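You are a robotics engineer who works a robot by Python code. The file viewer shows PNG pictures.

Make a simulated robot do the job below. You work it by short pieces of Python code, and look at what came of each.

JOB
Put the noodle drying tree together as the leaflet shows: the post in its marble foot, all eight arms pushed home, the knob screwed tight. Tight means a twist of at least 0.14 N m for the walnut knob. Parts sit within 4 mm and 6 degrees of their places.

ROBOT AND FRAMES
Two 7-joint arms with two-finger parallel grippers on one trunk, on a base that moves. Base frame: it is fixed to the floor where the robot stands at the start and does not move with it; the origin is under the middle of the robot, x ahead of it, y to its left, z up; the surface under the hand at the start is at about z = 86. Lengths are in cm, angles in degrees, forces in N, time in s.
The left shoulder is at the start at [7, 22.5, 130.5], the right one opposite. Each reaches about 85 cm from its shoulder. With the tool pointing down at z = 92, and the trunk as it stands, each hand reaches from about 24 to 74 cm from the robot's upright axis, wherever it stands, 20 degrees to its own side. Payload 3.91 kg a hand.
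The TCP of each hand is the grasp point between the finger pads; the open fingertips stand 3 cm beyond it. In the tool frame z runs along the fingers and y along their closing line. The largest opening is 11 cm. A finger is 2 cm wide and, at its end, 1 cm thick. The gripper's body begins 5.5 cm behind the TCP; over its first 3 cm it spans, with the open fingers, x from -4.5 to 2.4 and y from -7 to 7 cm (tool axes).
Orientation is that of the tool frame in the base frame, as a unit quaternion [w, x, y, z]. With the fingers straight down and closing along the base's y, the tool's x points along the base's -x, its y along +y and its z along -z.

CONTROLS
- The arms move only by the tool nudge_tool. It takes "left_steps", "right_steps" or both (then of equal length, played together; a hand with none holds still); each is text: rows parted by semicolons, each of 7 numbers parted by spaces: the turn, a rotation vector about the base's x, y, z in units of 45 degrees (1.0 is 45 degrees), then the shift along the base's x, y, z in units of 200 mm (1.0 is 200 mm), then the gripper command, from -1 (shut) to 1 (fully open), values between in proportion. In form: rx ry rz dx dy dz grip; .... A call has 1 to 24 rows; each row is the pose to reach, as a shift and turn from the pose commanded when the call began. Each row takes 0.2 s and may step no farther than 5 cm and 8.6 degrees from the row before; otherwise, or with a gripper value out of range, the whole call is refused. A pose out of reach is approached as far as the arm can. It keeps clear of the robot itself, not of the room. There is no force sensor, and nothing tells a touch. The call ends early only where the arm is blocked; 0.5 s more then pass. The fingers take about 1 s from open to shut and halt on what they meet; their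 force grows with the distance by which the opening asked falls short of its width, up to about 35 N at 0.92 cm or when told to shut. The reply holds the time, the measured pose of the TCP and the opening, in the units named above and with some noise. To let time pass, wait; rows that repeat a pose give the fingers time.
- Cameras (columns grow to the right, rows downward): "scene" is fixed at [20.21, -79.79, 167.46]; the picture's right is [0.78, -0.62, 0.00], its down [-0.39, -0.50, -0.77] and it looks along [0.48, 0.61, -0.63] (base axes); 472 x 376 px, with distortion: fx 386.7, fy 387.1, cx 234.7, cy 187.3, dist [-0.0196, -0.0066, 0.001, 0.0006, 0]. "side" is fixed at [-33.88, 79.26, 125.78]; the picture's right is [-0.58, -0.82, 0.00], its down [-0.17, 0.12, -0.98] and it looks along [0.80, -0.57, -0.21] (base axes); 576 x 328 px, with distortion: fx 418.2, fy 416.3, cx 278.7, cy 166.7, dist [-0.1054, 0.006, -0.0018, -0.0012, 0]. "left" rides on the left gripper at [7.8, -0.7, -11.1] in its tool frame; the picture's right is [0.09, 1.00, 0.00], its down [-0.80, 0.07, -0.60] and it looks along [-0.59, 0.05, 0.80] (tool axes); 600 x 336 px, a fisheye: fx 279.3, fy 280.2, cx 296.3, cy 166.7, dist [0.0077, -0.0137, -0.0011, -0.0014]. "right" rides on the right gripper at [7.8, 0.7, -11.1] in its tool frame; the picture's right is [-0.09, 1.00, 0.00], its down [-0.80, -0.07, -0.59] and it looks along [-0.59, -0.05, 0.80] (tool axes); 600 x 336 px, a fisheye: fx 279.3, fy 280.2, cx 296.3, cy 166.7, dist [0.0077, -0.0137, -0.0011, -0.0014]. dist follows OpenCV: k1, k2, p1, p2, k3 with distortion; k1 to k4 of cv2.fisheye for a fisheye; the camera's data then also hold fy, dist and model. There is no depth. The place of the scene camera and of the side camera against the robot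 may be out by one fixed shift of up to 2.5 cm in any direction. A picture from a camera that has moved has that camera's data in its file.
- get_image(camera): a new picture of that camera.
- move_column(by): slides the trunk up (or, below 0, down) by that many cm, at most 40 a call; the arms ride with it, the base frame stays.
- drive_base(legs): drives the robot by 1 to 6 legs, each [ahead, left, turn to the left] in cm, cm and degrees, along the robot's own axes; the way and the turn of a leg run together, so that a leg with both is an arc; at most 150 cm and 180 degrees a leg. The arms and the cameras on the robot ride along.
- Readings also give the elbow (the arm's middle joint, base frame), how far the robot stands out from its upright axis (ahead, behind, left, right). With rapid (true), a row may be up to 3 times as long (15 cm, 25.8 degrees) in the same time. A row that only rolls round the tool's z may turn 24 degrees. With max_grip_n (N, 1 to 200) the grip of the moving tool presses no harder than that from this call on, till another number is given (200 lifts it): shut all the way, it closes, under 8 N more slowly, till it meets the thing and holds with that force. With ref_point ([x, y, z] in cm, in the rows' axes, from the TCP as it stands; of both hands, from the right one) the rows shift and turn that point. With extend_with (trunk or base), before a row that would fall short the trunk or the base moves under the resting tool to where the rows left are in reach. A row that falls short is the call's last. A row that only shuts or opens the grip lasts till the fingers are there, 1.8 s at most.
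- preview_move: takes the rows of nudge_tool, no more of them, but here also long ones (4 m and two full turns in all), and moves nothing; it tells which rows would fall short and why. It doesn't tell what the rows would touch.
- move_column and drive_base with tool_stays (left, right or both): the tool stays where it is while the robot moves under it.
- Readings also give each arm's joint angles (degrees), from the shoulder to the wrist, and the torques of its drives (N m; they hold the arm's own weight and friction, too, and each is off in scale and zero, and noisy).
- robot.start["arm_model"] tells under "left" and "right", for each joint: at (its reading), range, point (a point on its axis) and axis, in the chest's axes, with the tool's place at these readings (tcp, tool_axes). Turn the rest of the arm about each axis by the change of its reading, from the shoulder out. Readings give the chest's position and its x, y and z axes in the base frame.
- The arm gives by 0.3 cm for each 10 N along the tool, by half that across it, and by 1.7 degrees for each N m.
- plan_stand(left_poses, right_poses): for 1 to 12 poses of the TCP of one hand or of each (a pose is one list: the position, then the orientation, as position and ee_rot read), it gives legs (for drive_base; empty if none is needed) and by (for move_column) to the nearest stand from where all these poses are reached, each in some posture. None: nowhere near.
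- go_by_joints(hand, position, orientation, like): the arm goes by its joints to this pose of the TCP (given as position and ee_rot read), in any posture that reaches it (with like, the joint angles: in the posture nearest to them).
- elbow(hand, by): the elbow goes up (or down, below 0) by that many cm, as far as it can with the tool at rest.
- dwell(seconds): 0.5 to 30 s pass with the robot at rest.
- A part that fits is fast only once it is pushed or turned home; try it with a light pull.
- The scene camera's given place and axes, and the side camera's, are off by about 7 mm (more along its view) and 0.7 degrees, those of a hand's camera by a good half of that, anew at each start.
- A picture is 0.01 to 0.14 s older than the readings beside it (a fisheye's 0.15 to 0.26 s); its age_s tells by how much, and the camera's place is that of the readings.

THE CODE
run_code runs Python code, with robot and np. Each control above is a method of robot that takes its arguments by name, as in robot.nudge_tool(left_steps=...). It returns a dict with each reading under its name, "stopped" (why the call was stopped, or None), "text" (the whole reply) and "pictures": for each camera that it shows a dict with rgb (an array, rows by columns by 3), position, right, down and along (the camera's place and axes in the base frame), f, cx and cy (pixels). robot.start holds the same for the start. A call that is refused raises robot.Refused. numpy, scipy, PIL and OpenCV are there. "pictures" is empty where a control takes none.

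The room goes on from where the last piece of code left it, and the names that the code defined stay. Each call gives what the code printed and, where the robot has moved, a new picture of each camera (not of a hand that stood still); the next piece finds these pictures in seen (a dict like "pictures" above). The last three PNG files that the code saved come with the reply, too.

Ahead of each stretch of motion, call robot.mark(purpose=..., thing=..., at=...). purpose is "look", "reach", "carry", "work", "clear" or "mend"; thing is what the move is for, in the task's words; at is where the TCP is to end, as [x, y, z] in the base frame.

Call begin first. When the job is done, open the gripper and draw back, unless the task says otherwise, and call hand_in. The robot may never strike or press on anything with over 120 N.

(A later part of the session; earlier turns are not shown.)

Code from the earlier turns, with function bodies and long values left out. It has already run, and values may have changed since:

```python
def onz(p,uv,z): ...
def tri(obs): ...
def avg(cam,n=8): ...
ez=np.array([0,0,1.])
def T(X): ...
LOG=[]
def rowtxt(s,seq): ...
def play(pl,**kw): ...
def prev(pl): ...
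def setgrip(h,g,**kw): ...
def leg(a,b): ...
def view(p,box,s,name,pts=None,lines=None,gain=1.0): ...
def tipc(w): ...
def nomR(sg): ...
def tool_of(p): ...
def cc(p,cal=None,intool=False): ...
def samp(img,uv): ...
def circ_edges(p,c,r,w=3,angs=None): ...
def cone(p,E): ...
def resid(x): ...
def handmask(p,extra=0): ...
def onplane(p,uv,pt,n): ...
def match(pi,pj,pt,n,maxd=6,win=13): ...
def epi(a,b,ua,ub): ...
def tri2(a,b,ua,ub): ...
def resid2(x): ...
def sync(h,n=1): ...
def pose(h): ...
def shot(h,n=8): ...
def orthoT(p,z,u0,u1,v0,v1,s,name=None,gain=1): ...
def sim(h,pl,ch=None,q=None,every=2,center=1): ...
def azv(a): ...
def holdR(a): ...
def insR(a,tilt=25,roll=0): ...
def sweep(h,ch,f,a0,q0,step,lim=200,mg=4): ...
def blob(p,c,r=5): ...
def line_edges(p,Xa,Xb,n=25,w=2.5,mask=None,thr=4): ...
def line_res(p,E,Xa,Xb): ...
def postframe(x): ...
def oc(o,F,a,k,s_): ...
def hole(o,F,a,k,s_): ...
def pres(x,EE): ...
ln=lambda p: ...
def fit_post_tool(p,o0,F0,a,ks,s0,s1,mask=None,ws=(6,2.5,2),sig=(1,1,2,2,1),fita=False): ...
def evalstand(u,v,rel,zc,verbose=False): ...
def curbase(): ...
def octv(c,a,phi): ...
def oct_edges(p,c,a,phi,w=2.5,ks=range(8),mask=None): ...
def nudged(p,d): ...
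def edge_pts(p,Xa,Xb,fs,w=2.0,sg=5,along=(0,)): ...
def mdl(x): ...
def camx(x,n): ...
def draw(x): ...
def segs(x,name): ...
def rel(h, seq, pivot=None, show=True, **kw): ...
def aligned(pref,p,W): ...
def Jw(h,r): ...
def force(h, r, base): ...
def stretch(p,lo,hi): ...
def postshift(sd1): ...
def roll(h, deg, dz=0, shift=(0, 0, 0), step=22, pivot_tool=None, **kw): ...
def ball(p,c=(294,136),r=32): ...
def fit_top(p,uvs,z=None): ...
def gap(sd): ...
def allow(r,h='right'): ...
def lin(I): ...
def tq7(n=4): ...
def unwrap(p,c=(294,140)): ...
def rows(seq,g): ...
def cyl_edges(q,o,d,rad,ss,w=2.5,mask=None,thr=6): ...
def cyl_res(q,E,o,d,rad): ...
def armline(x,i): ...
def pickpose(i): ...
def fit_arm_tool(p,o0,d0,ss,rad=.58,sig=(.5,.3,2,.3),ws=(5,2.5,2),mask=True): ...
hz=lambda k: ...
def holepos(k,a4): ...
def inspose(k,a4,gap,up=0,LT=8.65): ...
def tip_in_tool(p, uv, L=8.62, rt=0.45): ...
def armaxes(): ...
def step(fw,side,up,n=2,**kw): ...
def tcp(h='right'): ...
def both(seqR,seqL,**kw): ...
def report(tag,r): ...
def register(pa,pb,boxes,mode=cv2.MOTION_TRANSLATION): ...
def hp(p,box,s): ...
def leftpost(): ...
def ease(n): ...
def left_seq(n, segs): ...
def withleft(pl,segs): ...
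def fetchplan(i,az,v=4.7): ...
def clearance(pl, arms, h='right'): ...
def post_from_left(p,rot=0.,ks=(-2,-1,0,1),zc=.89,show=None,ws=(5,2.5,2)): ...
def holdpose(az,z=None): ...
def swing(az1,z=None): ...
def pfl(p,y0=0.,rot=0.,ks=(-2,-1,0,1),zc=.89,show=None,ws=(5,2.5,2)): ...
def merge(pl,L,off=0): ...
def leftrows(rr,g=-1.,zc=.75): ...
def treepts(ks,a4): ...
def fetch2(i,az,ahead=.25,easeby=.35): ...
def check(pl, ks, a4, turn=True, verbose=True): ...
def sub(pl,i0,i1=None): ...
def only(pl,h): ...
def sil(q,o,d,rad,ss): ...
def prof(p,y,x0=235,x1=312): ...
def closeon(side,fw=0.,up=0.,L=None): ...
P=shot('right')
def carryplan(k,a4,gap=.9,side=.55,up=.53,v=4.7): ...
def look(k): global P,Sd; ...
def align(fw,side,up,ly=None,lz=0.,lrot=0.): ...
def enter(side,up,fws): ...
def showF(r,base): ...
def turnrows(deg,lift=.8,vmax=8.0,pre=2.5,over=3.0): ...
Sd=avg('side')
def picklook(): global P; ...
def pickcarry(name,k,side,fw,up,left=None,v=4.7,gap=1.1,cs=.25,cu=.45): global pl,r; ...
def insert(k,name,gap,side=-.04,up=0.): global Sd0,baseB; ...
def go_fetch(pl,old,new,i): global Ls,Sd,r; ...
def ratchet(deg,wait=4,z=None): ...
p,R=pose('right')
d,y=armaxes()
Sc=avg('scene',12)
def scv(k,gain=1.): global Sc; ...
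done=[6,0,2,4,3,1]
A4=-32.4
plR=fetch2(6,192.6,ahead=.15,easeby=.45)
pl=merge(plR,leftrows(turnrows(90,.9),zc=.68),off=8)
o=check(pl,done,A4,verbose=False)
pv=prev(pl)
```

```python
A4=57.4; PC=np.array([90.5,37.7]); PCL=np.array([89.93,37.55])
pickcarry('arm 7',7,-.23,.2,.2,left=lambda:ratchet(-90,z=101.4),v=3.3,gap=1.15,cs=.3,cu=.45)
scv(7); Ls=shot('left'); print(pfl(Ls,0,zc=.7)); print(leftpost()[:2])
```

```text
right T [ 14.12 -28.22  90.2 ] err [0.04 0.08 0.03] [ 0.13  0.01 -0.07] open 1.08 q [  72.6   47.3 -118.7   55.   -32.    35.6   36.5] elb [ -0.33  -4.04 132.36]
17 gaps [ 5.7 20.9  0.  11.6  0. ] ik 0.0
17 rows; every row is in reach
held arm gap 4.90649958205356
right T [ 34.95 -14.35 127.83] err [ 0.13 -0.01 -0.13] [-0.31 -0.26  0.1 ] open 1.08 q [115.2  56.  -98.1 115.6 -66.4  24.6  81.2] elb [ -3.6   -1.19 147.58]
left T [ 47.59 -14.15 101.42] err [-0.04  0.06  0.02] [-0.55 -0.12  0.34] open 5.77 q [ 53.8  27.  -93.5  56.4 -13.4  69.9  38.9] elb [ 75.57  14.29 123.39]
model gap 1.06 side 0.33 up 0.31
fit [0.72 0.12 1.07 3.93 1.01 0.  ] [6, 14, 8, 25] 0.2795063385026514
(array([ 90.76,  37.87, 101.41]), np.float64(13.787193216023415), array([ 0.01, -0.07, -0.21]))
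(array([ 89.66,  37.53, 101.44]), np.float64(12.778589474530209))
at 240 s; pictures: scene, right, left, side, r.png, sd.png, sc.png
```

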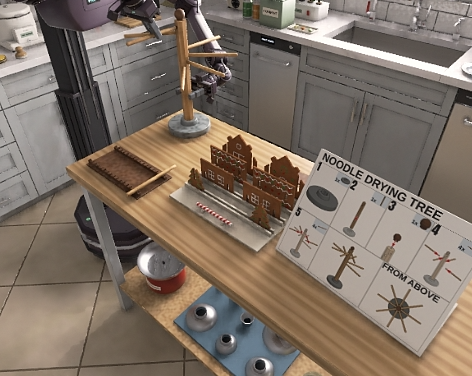

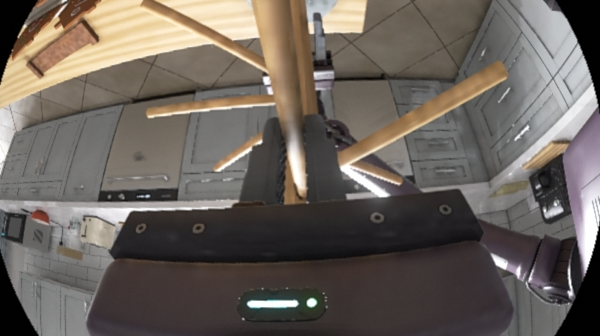

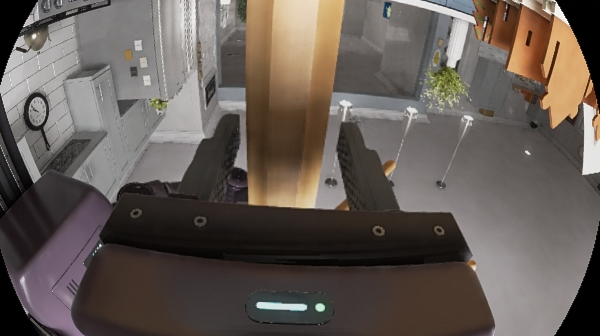

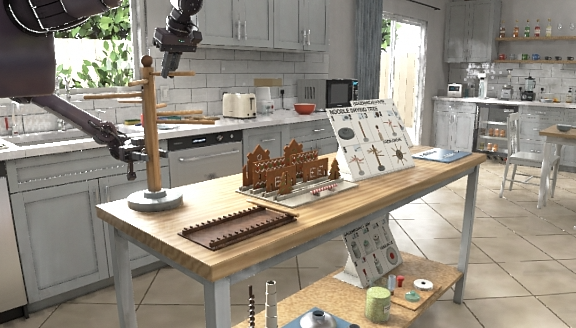

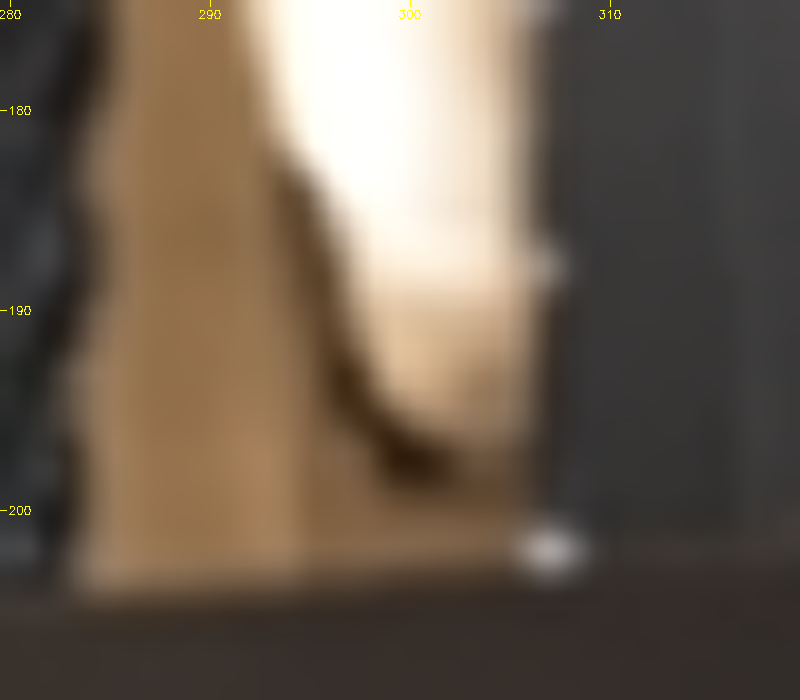

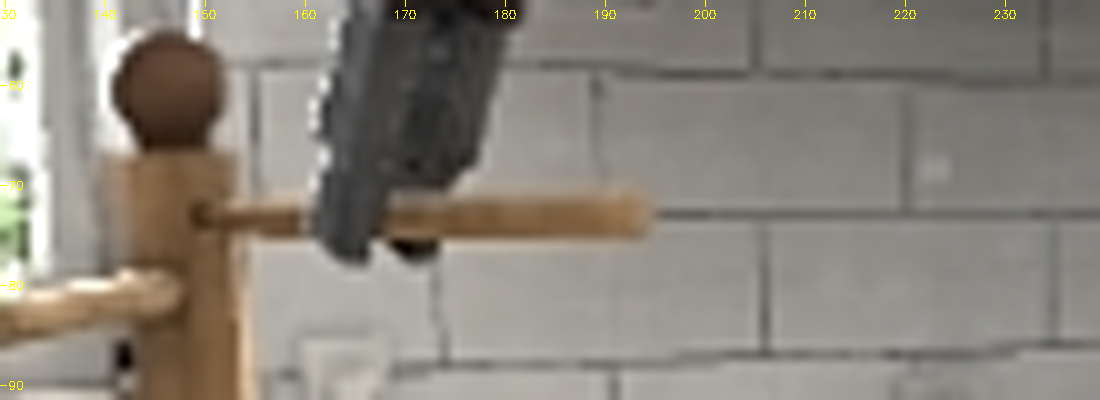

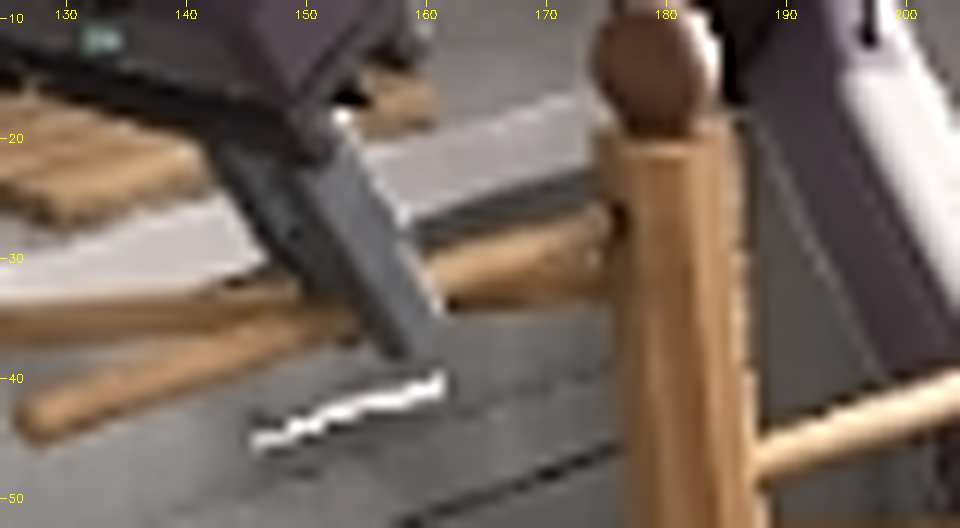

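```python
print(pfl(Ls,-.2,zc=.7,show='pf.png'))
Hh,e1=tri([(Sd,(150.1,73.0)),(Sc,(176.0,26.8))]); Tl,e2=tri([(Sd,(192.8,73.2)),(Sc,(127.4,43.2))]); d,y=armaxes()
print(Hh,e1,Tl,e2,'along',(Hh-Tl)@d,'side',(Hh-Tl)@y,'up',(Hh-Tl)[2])
view(Sd,(140,62,200,84),18,'sd.png')
```

```text
fit [-0.3   0.08  0.46 -0.35 -0.18 -0.  ] [25, 25, 20, 25] 0.11124507538586598
(array([ 89.52,  37.79, 101.41]), np.float64(12.595781883736656), array([ 0.  , -0.26,  1.02]))
[ 88.74  38.26 127.08] [0.01, 0.01] [ 68.57  33.76 126.92] [0.15, 0.15] along 20.666937030007343 side 0.03501316438053886 up 0.16269081826061438
at 240 s; pictures: pf.png, sd.png
```

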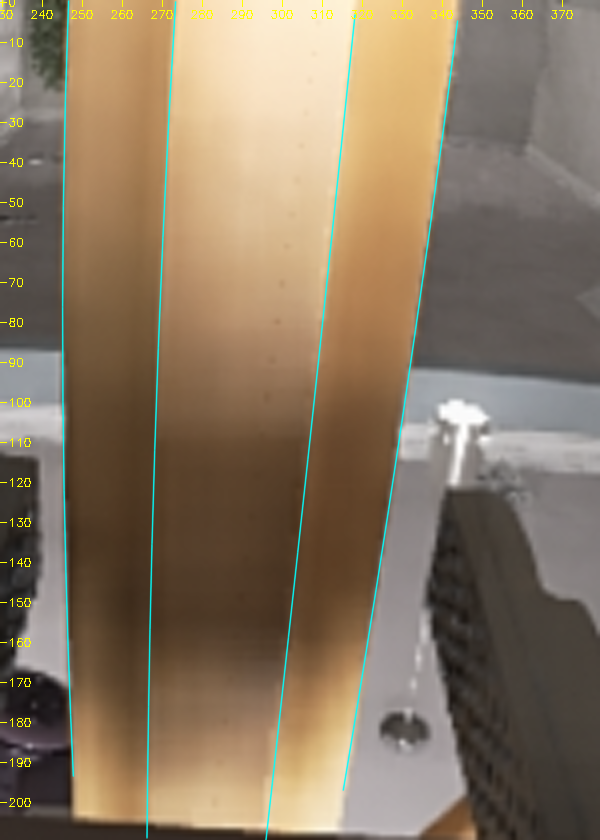

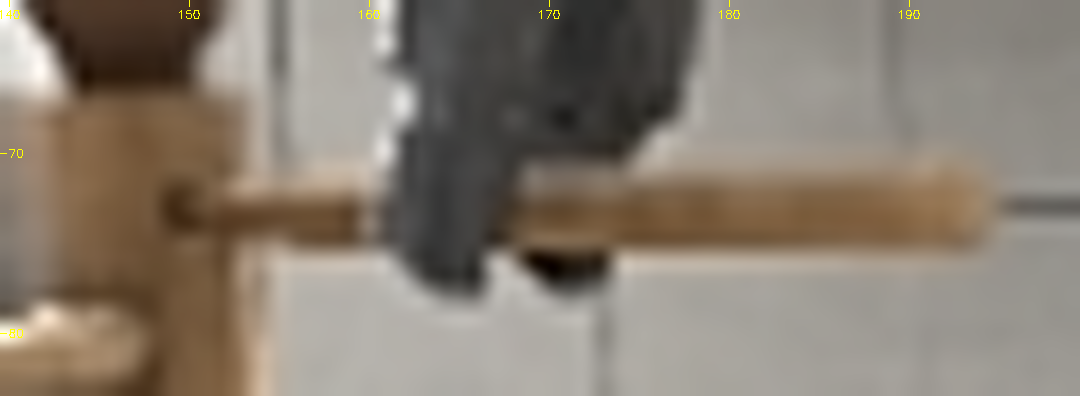

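```python
p,R=pose('right'); d,y=armaxes()
robot.mark(purpose='carry',thing='arm 7 into its hole',at=[float(x) for x in p+d*3.4-y*.14])
r=align(.05,-.14,-.02,-.23,.33); baseA=LOG[-1:]; look(7); scv(7)
```

```text
right T [ 34.89 -14.47 127.99] err [-0.11  0.    0.18] [-0.13  0.03 -0.09] open 1.08 q [115.3  55.9 -98.  115.2 -66.6  24.8  81. ] elb [ -3.89  -1.45 147.48]
left T [ 47.29 -14.05 101.21] err [ 0.06 -0.11 -0.21] [ 0.38  0.06 -0.08] open 3.8 q [ 53.6  27.  -93.5  56.7 -13.5  69.7  38.9] elb [ 75.28  14.14 123.33]
model gap 1.08 side 0.19 up 0.46
at 242 s; pictures: scene, left, side, r.png, sd.png, sc.png
```

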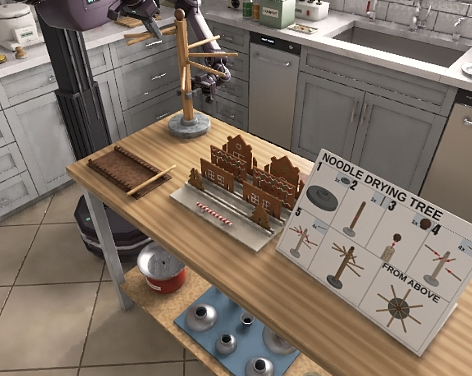

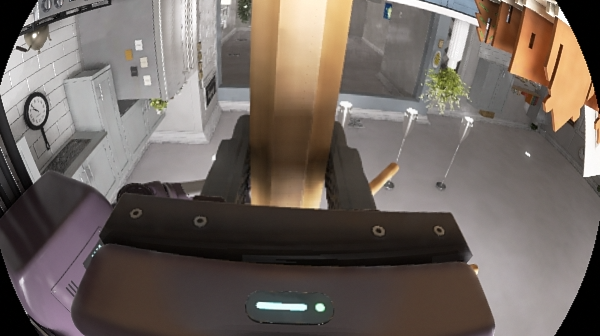

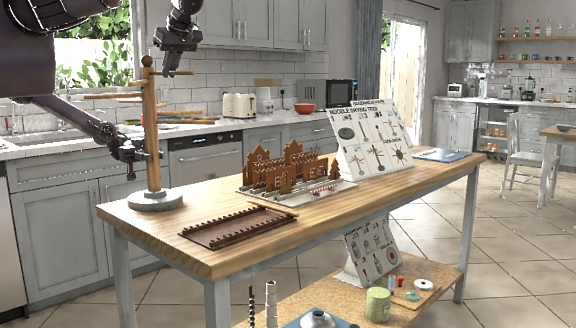

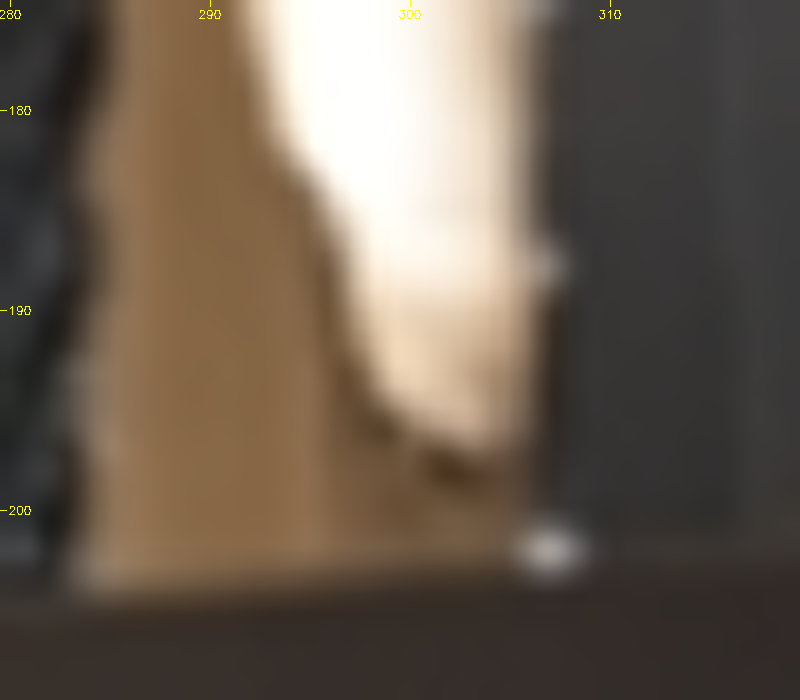

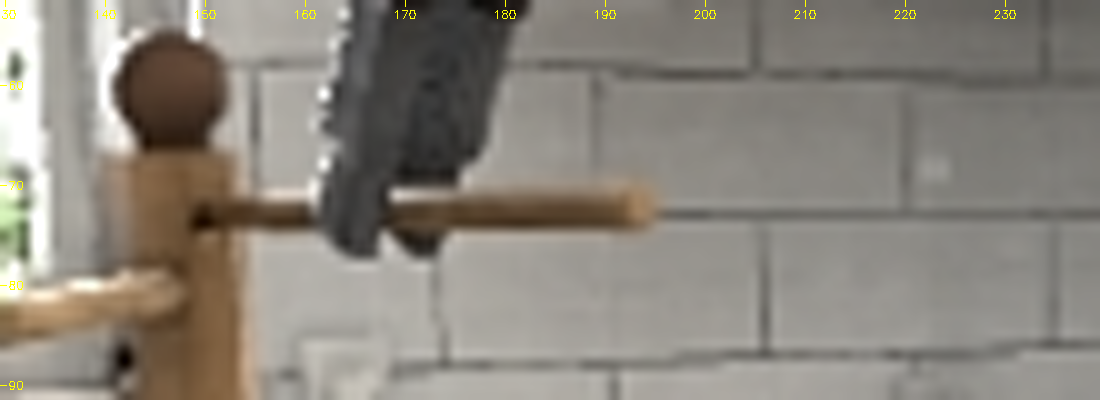

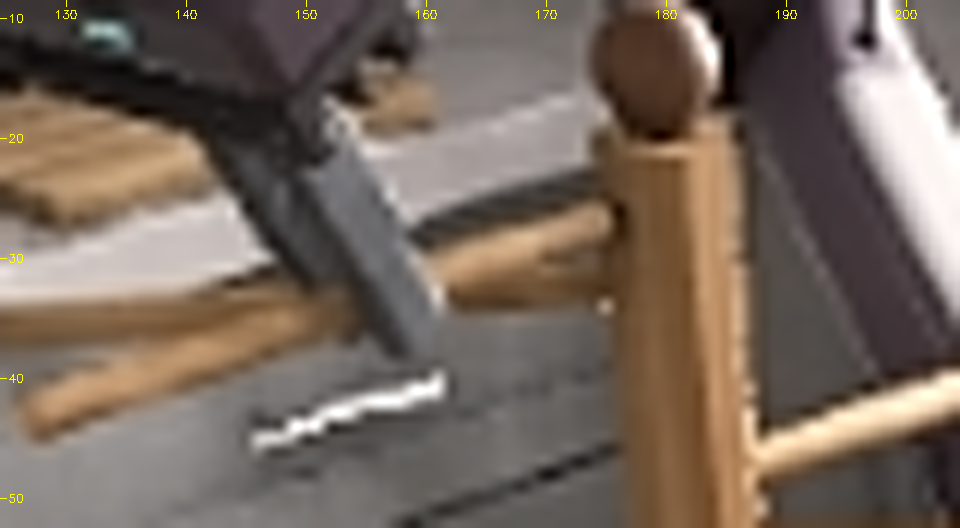

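```python
r=insert(7,'arm 7',.5,side=-.04,up=-.12)
```

```text
right moved [ 1.49  0.42 -0.19] [-0.03  0.16 -0.01] asked [ 1.28  0.24 -0.12] pos [79.6, 35.53, 127.74] open 1.08 tq [14.51, -0.96, 8.4, -3.27, 1.23, 0.19, -0.22] None
F fw,side,up -0.0 -0.9 2.5 [0.12 0.06 0.25]
knob [-0.19 -0.08]
right moved [2.36 0.35 0.13] [-0.    0.    0.07] asked [2.54 0.56 0.  ] pos [81.94, 35.91, 127.89] open 1.07 tq [15.21, -1.15, 8.95, -3.33, 1.82, 0.1, -0.03] None
F fw,side,up 2.3 -0.2 2.1 [-0.03 -0.04 -0.11]
model gap -2.79 side 0.07 up 0.40
knob [-0.69 -0.18]
at 244 s; pictures: scene, right, left, side, r.png, sd.png, sc.png
```

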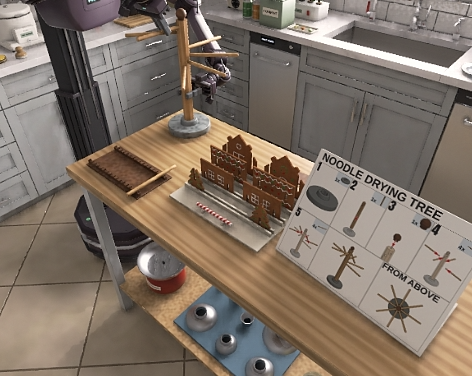

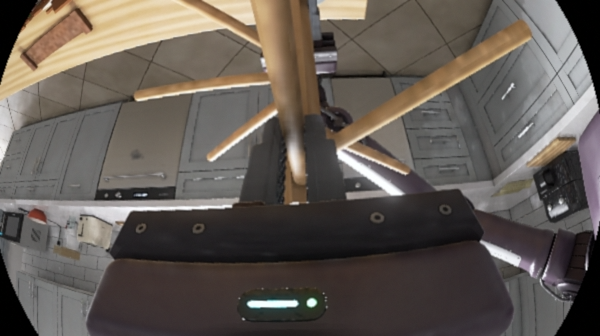

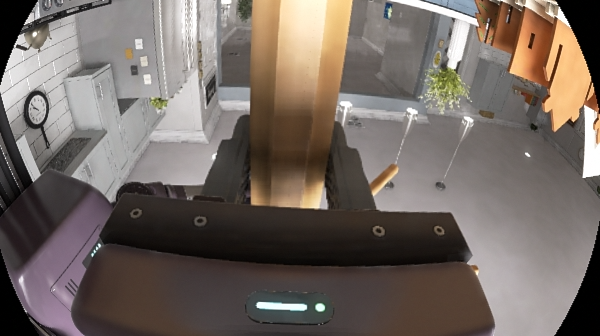

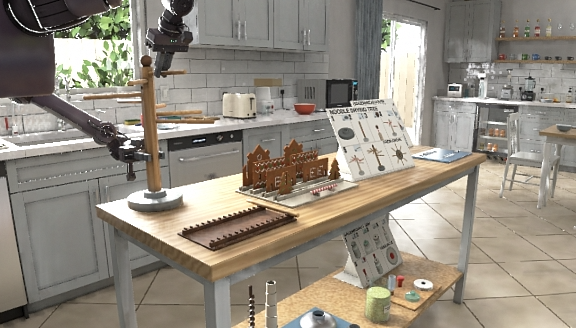

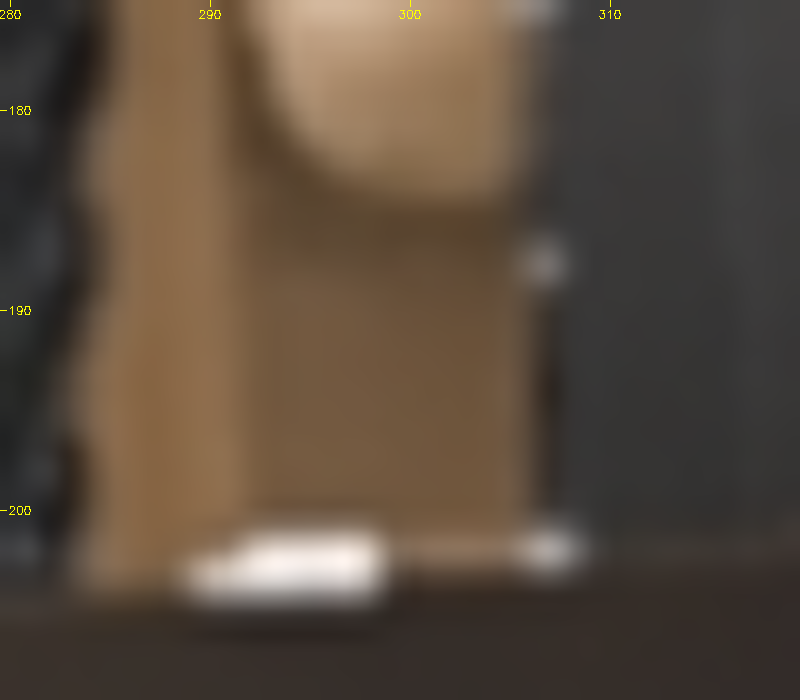

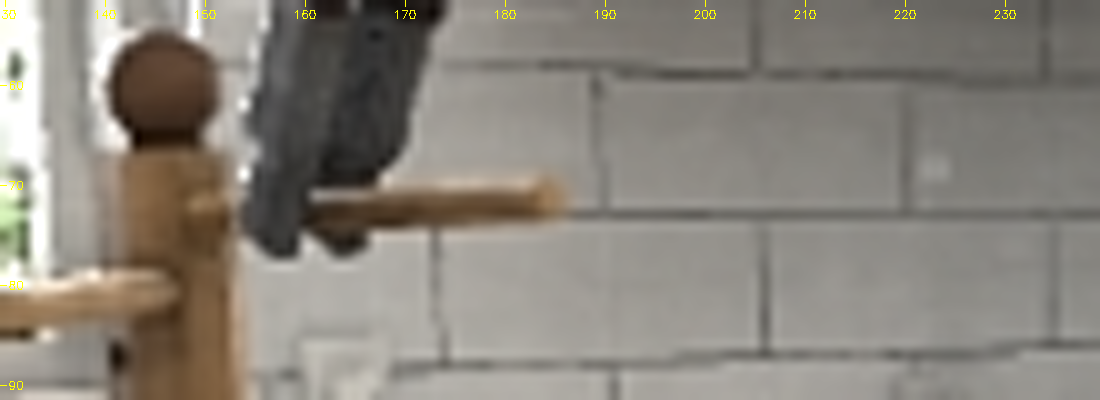

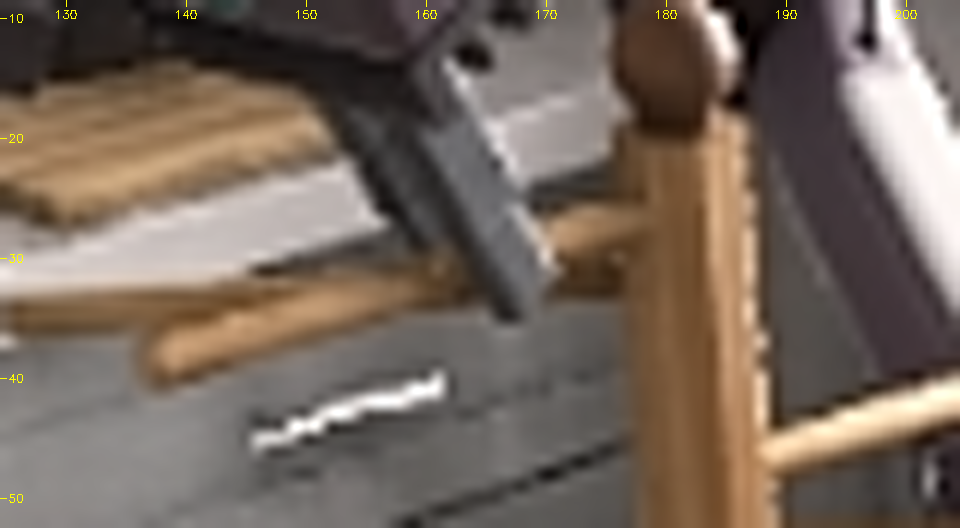

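```python
Hh,e1=tri([(Sd,(149.4,72.8)),(Sc,(178.0,26.0))]); Tl,e2=tri([(Sd,(184.0,71.3)),(Sc,(138.1,38.1))]); d,y=armaxes(); Lout=(Hh-Tl)@d; print(Hh,e1,Tl,e2,'stands out',Lout)
done=[6,0,2,4,3,1,7]; A4=57.6
plR=fetch2(7,192.6,ahead=.1,easeby=.55)
pl=merge(plR,leftrows(turnrows(90,.9),zc=.68),off=8); o=check(pl,done,A4,verbose=False); print(len(o),o[:,2].round(1),o[:,3:].min(0).round(1),o[:,[4,6]].max(0)); pv=prev(pl)
print([np.round(T(p_),1).tolist() for p_,R_,g_ in plR[1]['right']])
```

```text
[ 89.52  38.22 127.18] [0.02, 0.02] [ 72.65  34.44 127.45] [0.14, 0.14] stands out 17.288774872015
24 [-0.1  0.7  1.5  2.9  2.7  3.7  6.5  7.3  9.4 10.4 12.3 15.5 18.9 20.9 23.2 25.2 24.8 25.  25.7 26.8 28.3 29.1 28.4 28.4] [14.2  0.  11.9  0. ] [0. 0.]
24 rows; every row is in reach
[[38.3, -14.4, 127.9], [38.3, -14.4, 127.9], [37.8, -14.4, 130.4], [34.0, -14.5, 132.0], [29.4, -14.6, 131.8], [24.9, -14.7, 131.6], [20.3, -14.9, 131.2], [18.6, -16.7, 127.5], [17.5, -18.7, 123.5], [16.5, -20.6, 119.5], [15.5, -22.5, 115.4], [14.5, -24.5, 111.4], [13.5, -26.4, 107.3], [12.5, -28.4, 103.3], [11.5, -30.3, 99.3], [11.4, -31.7, 95.0], [13.2, -31.7, 91.8], [14.0, -31.7, 90.1]]
at 244 s; pictures: scene, side
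```

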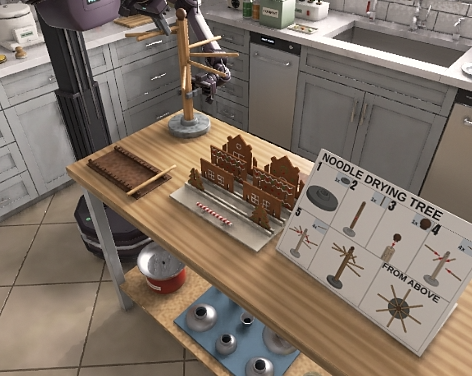

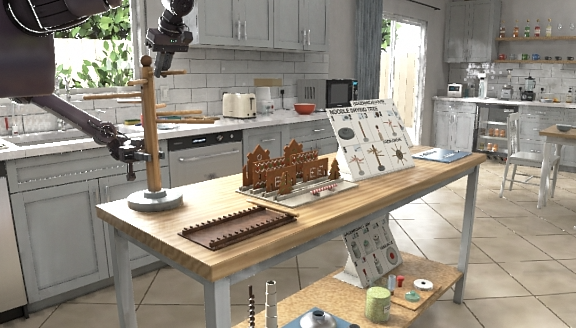

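```python
Sc=avg('scene',12); Sd=avg('side')
view(Sc,(110,125,270,235),6,'sc.png'); view(Sd,(220,130,370,230),7,'sd.png')
print(T(onz(Sc,(170,194),86.0)),T(onz(Sc,(257,249),86.0)))
```

```text
[[ 15.71 -37.92  86.  ]] [[ 15.76 -74.05  86.  ]]
at 244 s; pictures: sc.png, sd.png
```

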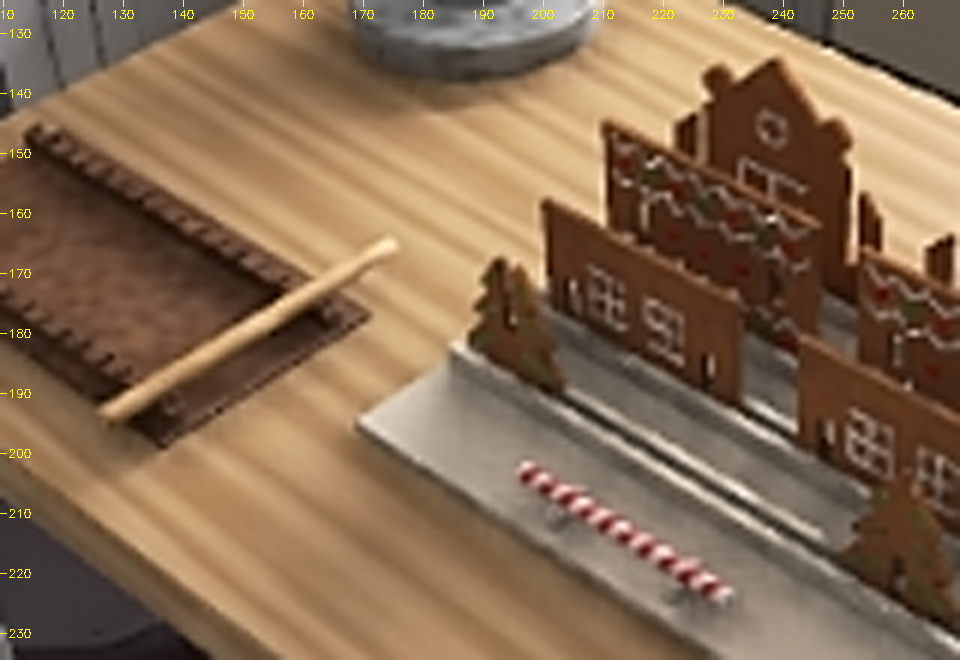

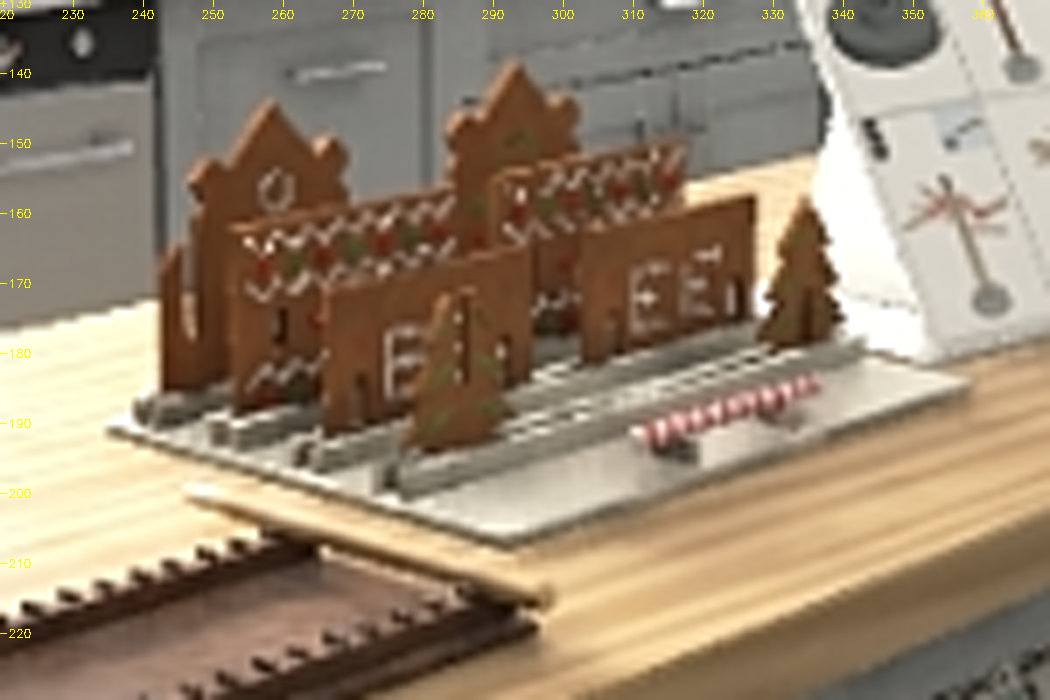

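```python
go_fetch(pl,'arm 7','arm 8',7)
```

```text
right T [ 38.37 -14.37 127.98] err [0.02 0.05 0.07] [ 0.11  0.09 -0.11] open 2.7 q [115.1  49.6 -98.1 112.6 -64.6  23.7  84.9] elb [ -1.06  -2.97 148.47]
right T [ 14.06 -31.85  90.1 ] err [ 0.07 -0.13 -0.03] [ 0.11 -0.35  0.08] open 2.7 q [  70.2   38.8 -119.1   39.   -32.6   43.9   35.2] elb [  3.73  -5.25 130.85]
left T [ 46.3  -13.27 101.34] err [-0.58 -0.02  0.09] [ 0.17 -0.2   0.12] open 3.8 q [  5.3  16.8 -68.   88.3  54.7   0.   18.7] elb [ 65.94  30.94 111.06]
fit [0.06 0.04 0.39 0.55 0.26 0.  ] [24, 25, 22, 24] 0.18710751442685633
(array([ 89.26,  37.79, 101.34]), np.float64(103.01310286155301), array([ 0.  , -0.02,  0.62]))
(array([ 89.42,  37.45, 101.38]), np.float64(102.75424103769487)) [5.74, -2.84, 3.06, 6.71, 0.77, 0.45, -0.31]
knob [ 0.66 -0.12]
5 [(243, 12), (254, 51), (285, 11), (292, 21), (297, 28), (307, 28), (309, 26)] ref (249, 289)
60 [(249, 40), (251, 22), (254, 10), (258, 9), (267, 39), (290, 12), (295, 19), (300, 9)] ref (263, 297)
100 [(261, 59), (263, 36), (277, 14), (285, 14), (295, 19), (301, 21)] ref (273, 300)
[ 0.11 -0.16  0.03]
at 251 s; pictures: scene, right, left, side, r.png
```

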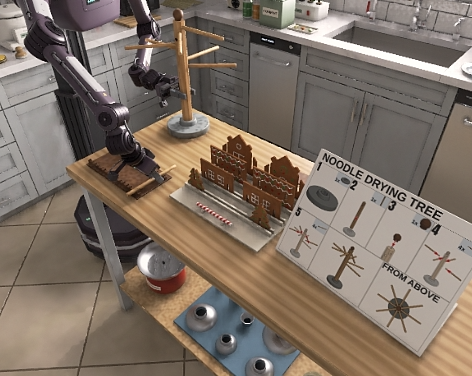

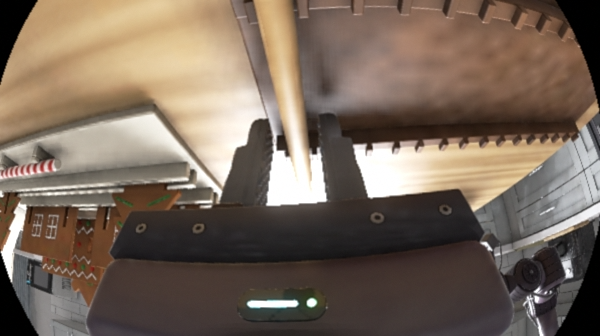

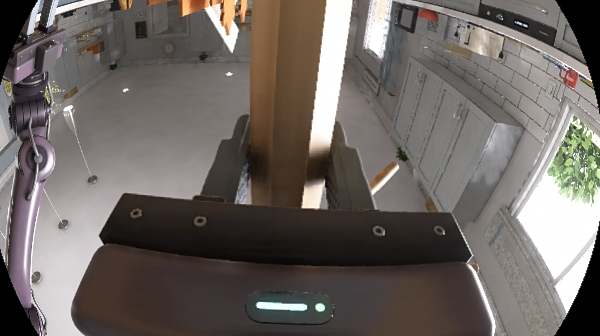

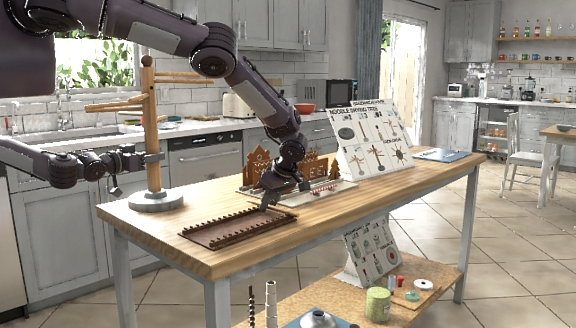

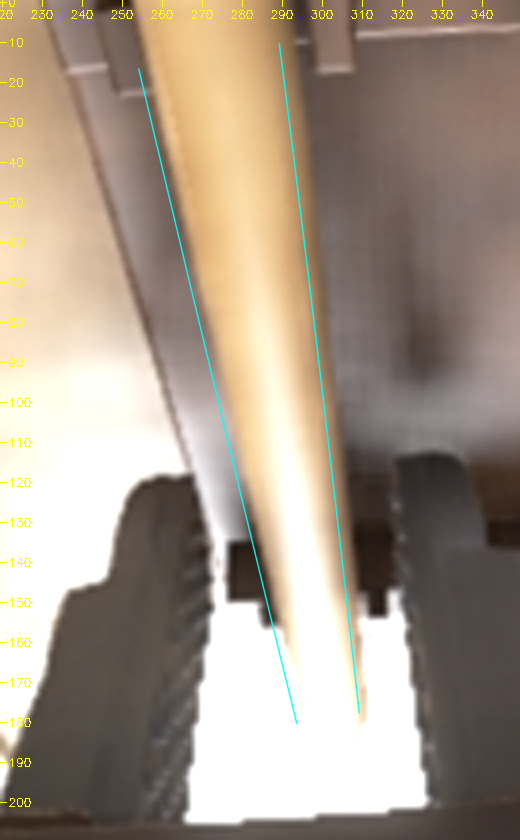

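```python
A4=147.8; PC=np.array([89.5,37.75])
pickcarry('arm 8',5,.14,0.,-.03,gap=1.15,cs=.3,cu=.45); scv(5)
```

```text
right T [ 13.92 -31.75  90.27] err [-0.13 -0.07  0.2 ] [ 0.14 -0.11 -0.01] open 1.08 q [  70.3   39.  -119.1   39.2  -32.7   44.1   35.1] elb [  3.71  -5.57 130.46]
12 gaps [ 5.7 18.3  0. ] ik 0.0
12 rows; every row is in reach
held arm gap 4.90649958205396
right T [ 34.1  -13.75 123.76] err [ 0.17  0.46 -0.19] [ 0.01  0.16 -0.01] open 1.08 q [ 110.7   58.1 -100.2  117.6  -63.5   20.3   79.1] elb [ -4.54  -1.09 145.89]
model gap 0.91 side 0.72 up 0.22
at 256 s; pictures: scene, right, left, side, r.png, sd.png, sc.png
```

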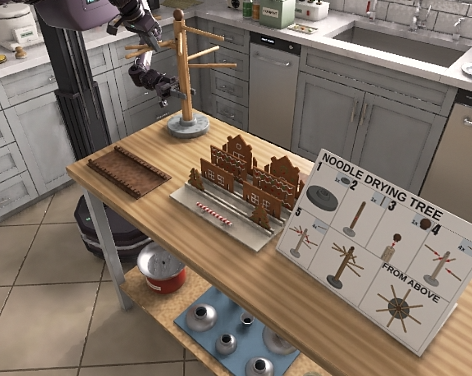

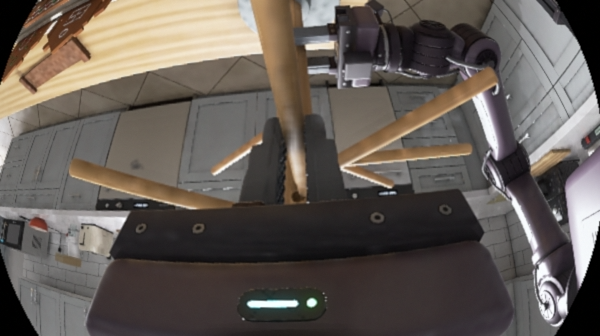

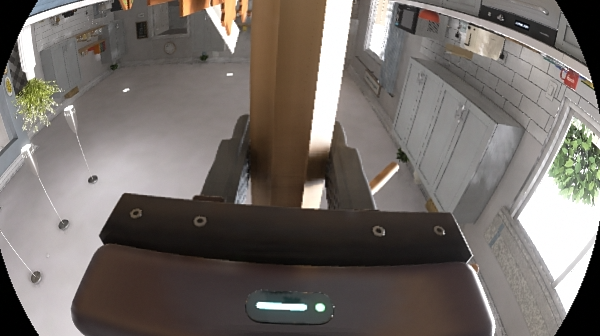

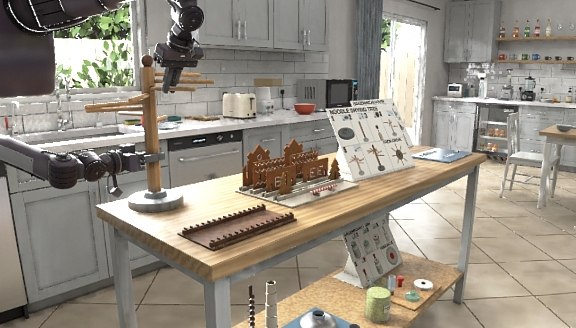

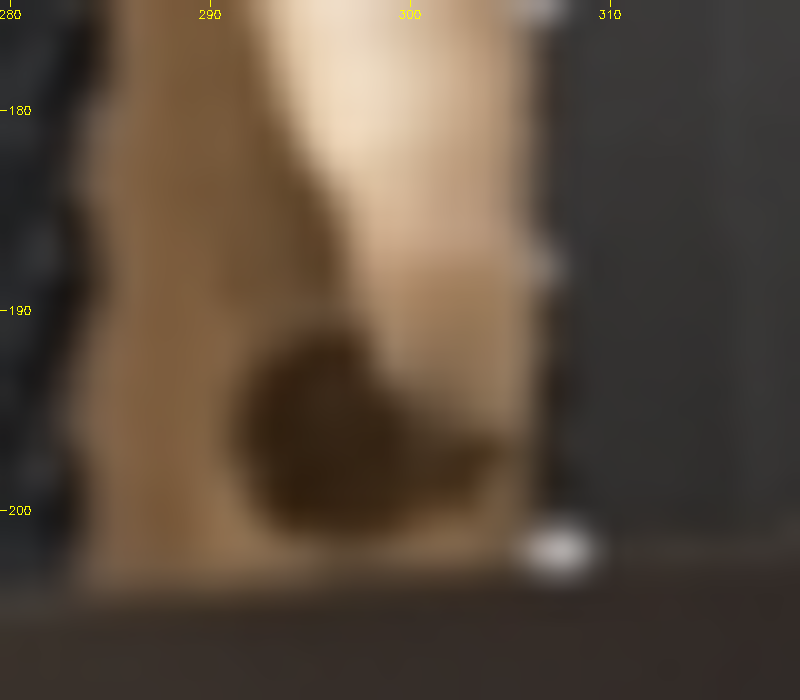

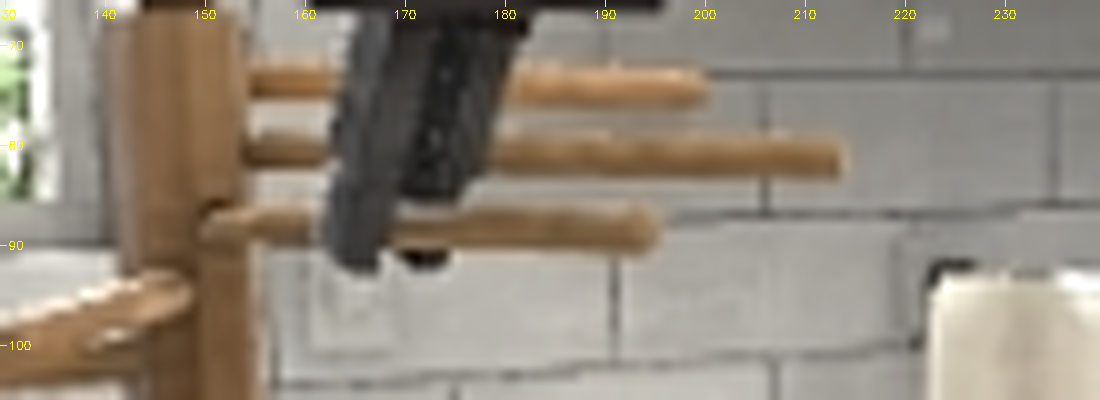

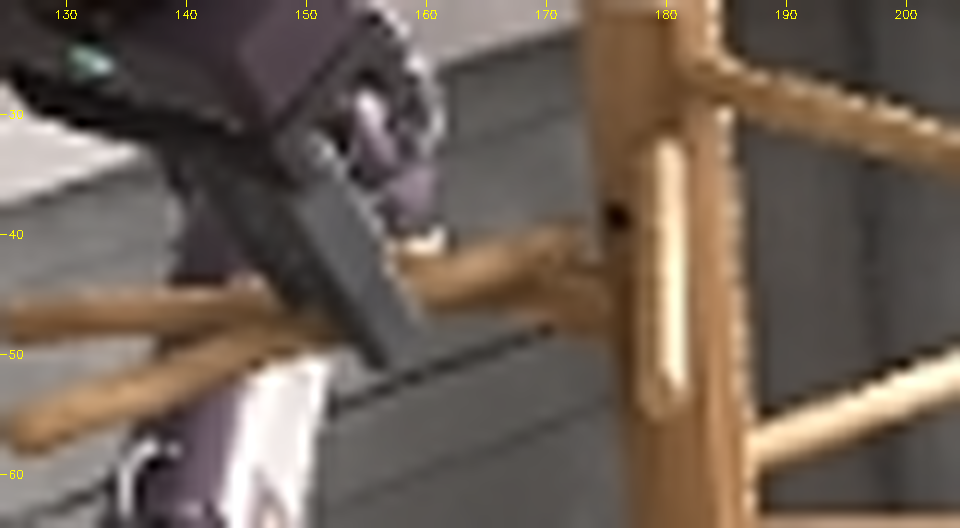

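```python
Hh,e1=tri([(Sd,(151.2,87.0)),(Sc,(176.0,38.5))]); Tl,e2=tri([(Sd,(193.3,88.4)),(Sc,(126.5,56.0))]); d,y=armaxes()
print(Hh,e1,Tl,e2,'gap',(Hh-Tl)@d-20.25,'side',(Hh-Tl)@y,'up',(Hh-Tl)[2])
view(Sd,(140,76,200,98),18,'sd.png'); view(P,(285,180,315,205),28,'r.png',gain=1.8)
```

```text
[ 88.36  38.31 123.12] [0.1, 0.1] [ 67.72  34.15 123.03] [0.14, 0.14] gap 0.7964049111370635 side -0.5052962201481782 up 0.09060914851053781
at 256 s; pictures: sd.png, r.png
```

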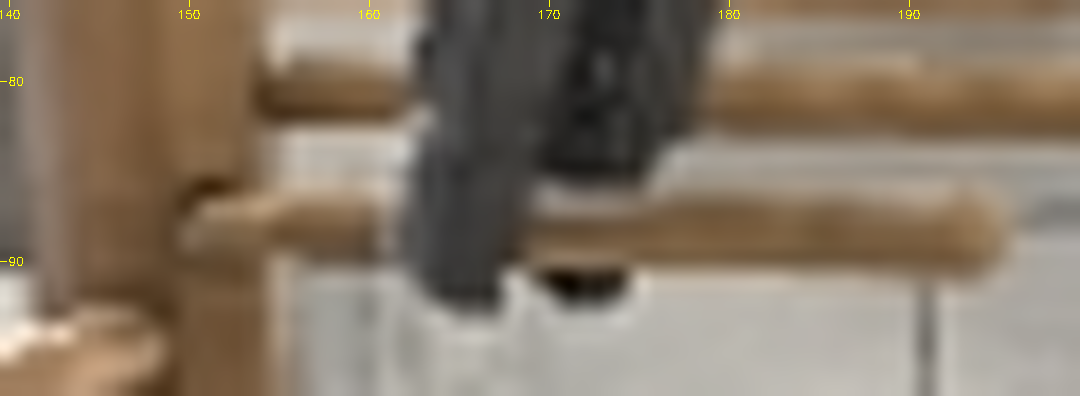

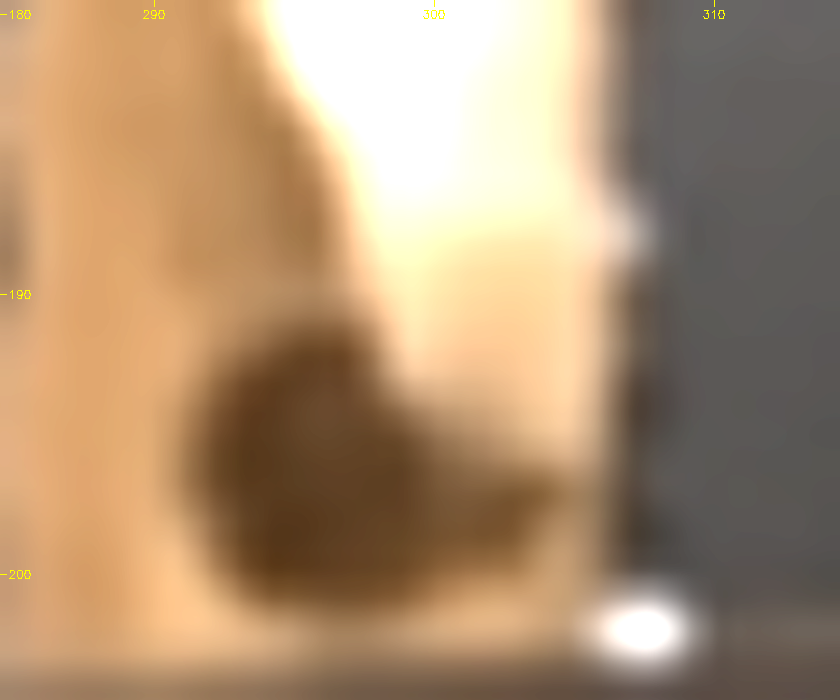

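```python
p,R=pose('right'); d,y=armaxes()
robot.mark(purpose='carry',thing='arm 8 into its hole',at=[float(x) for x in p+d*3.7-y*.55+ez*.2])
r=align(.45,-.56,.19); baseA=LOG[-2:]; look(5); scv(5); view(P,(285,180,315,205),28,'r.png',gain=1.5)
```

```text
right T [ 34.46 -14.52 123.88] err [-0.06 -0.24 -0.08] [ 0.02  0.03 -0.03] open 1.08 q [ 110.6   56.7 -100.   115.9  -63.6   20.6   78.7] elb [ -3.85  -1.51 146.12]
model gap 0.56 side 0.00 up 0.43
at 256 s; pictures: scene, right, left, side, sd.png, sc.png, r.png
```

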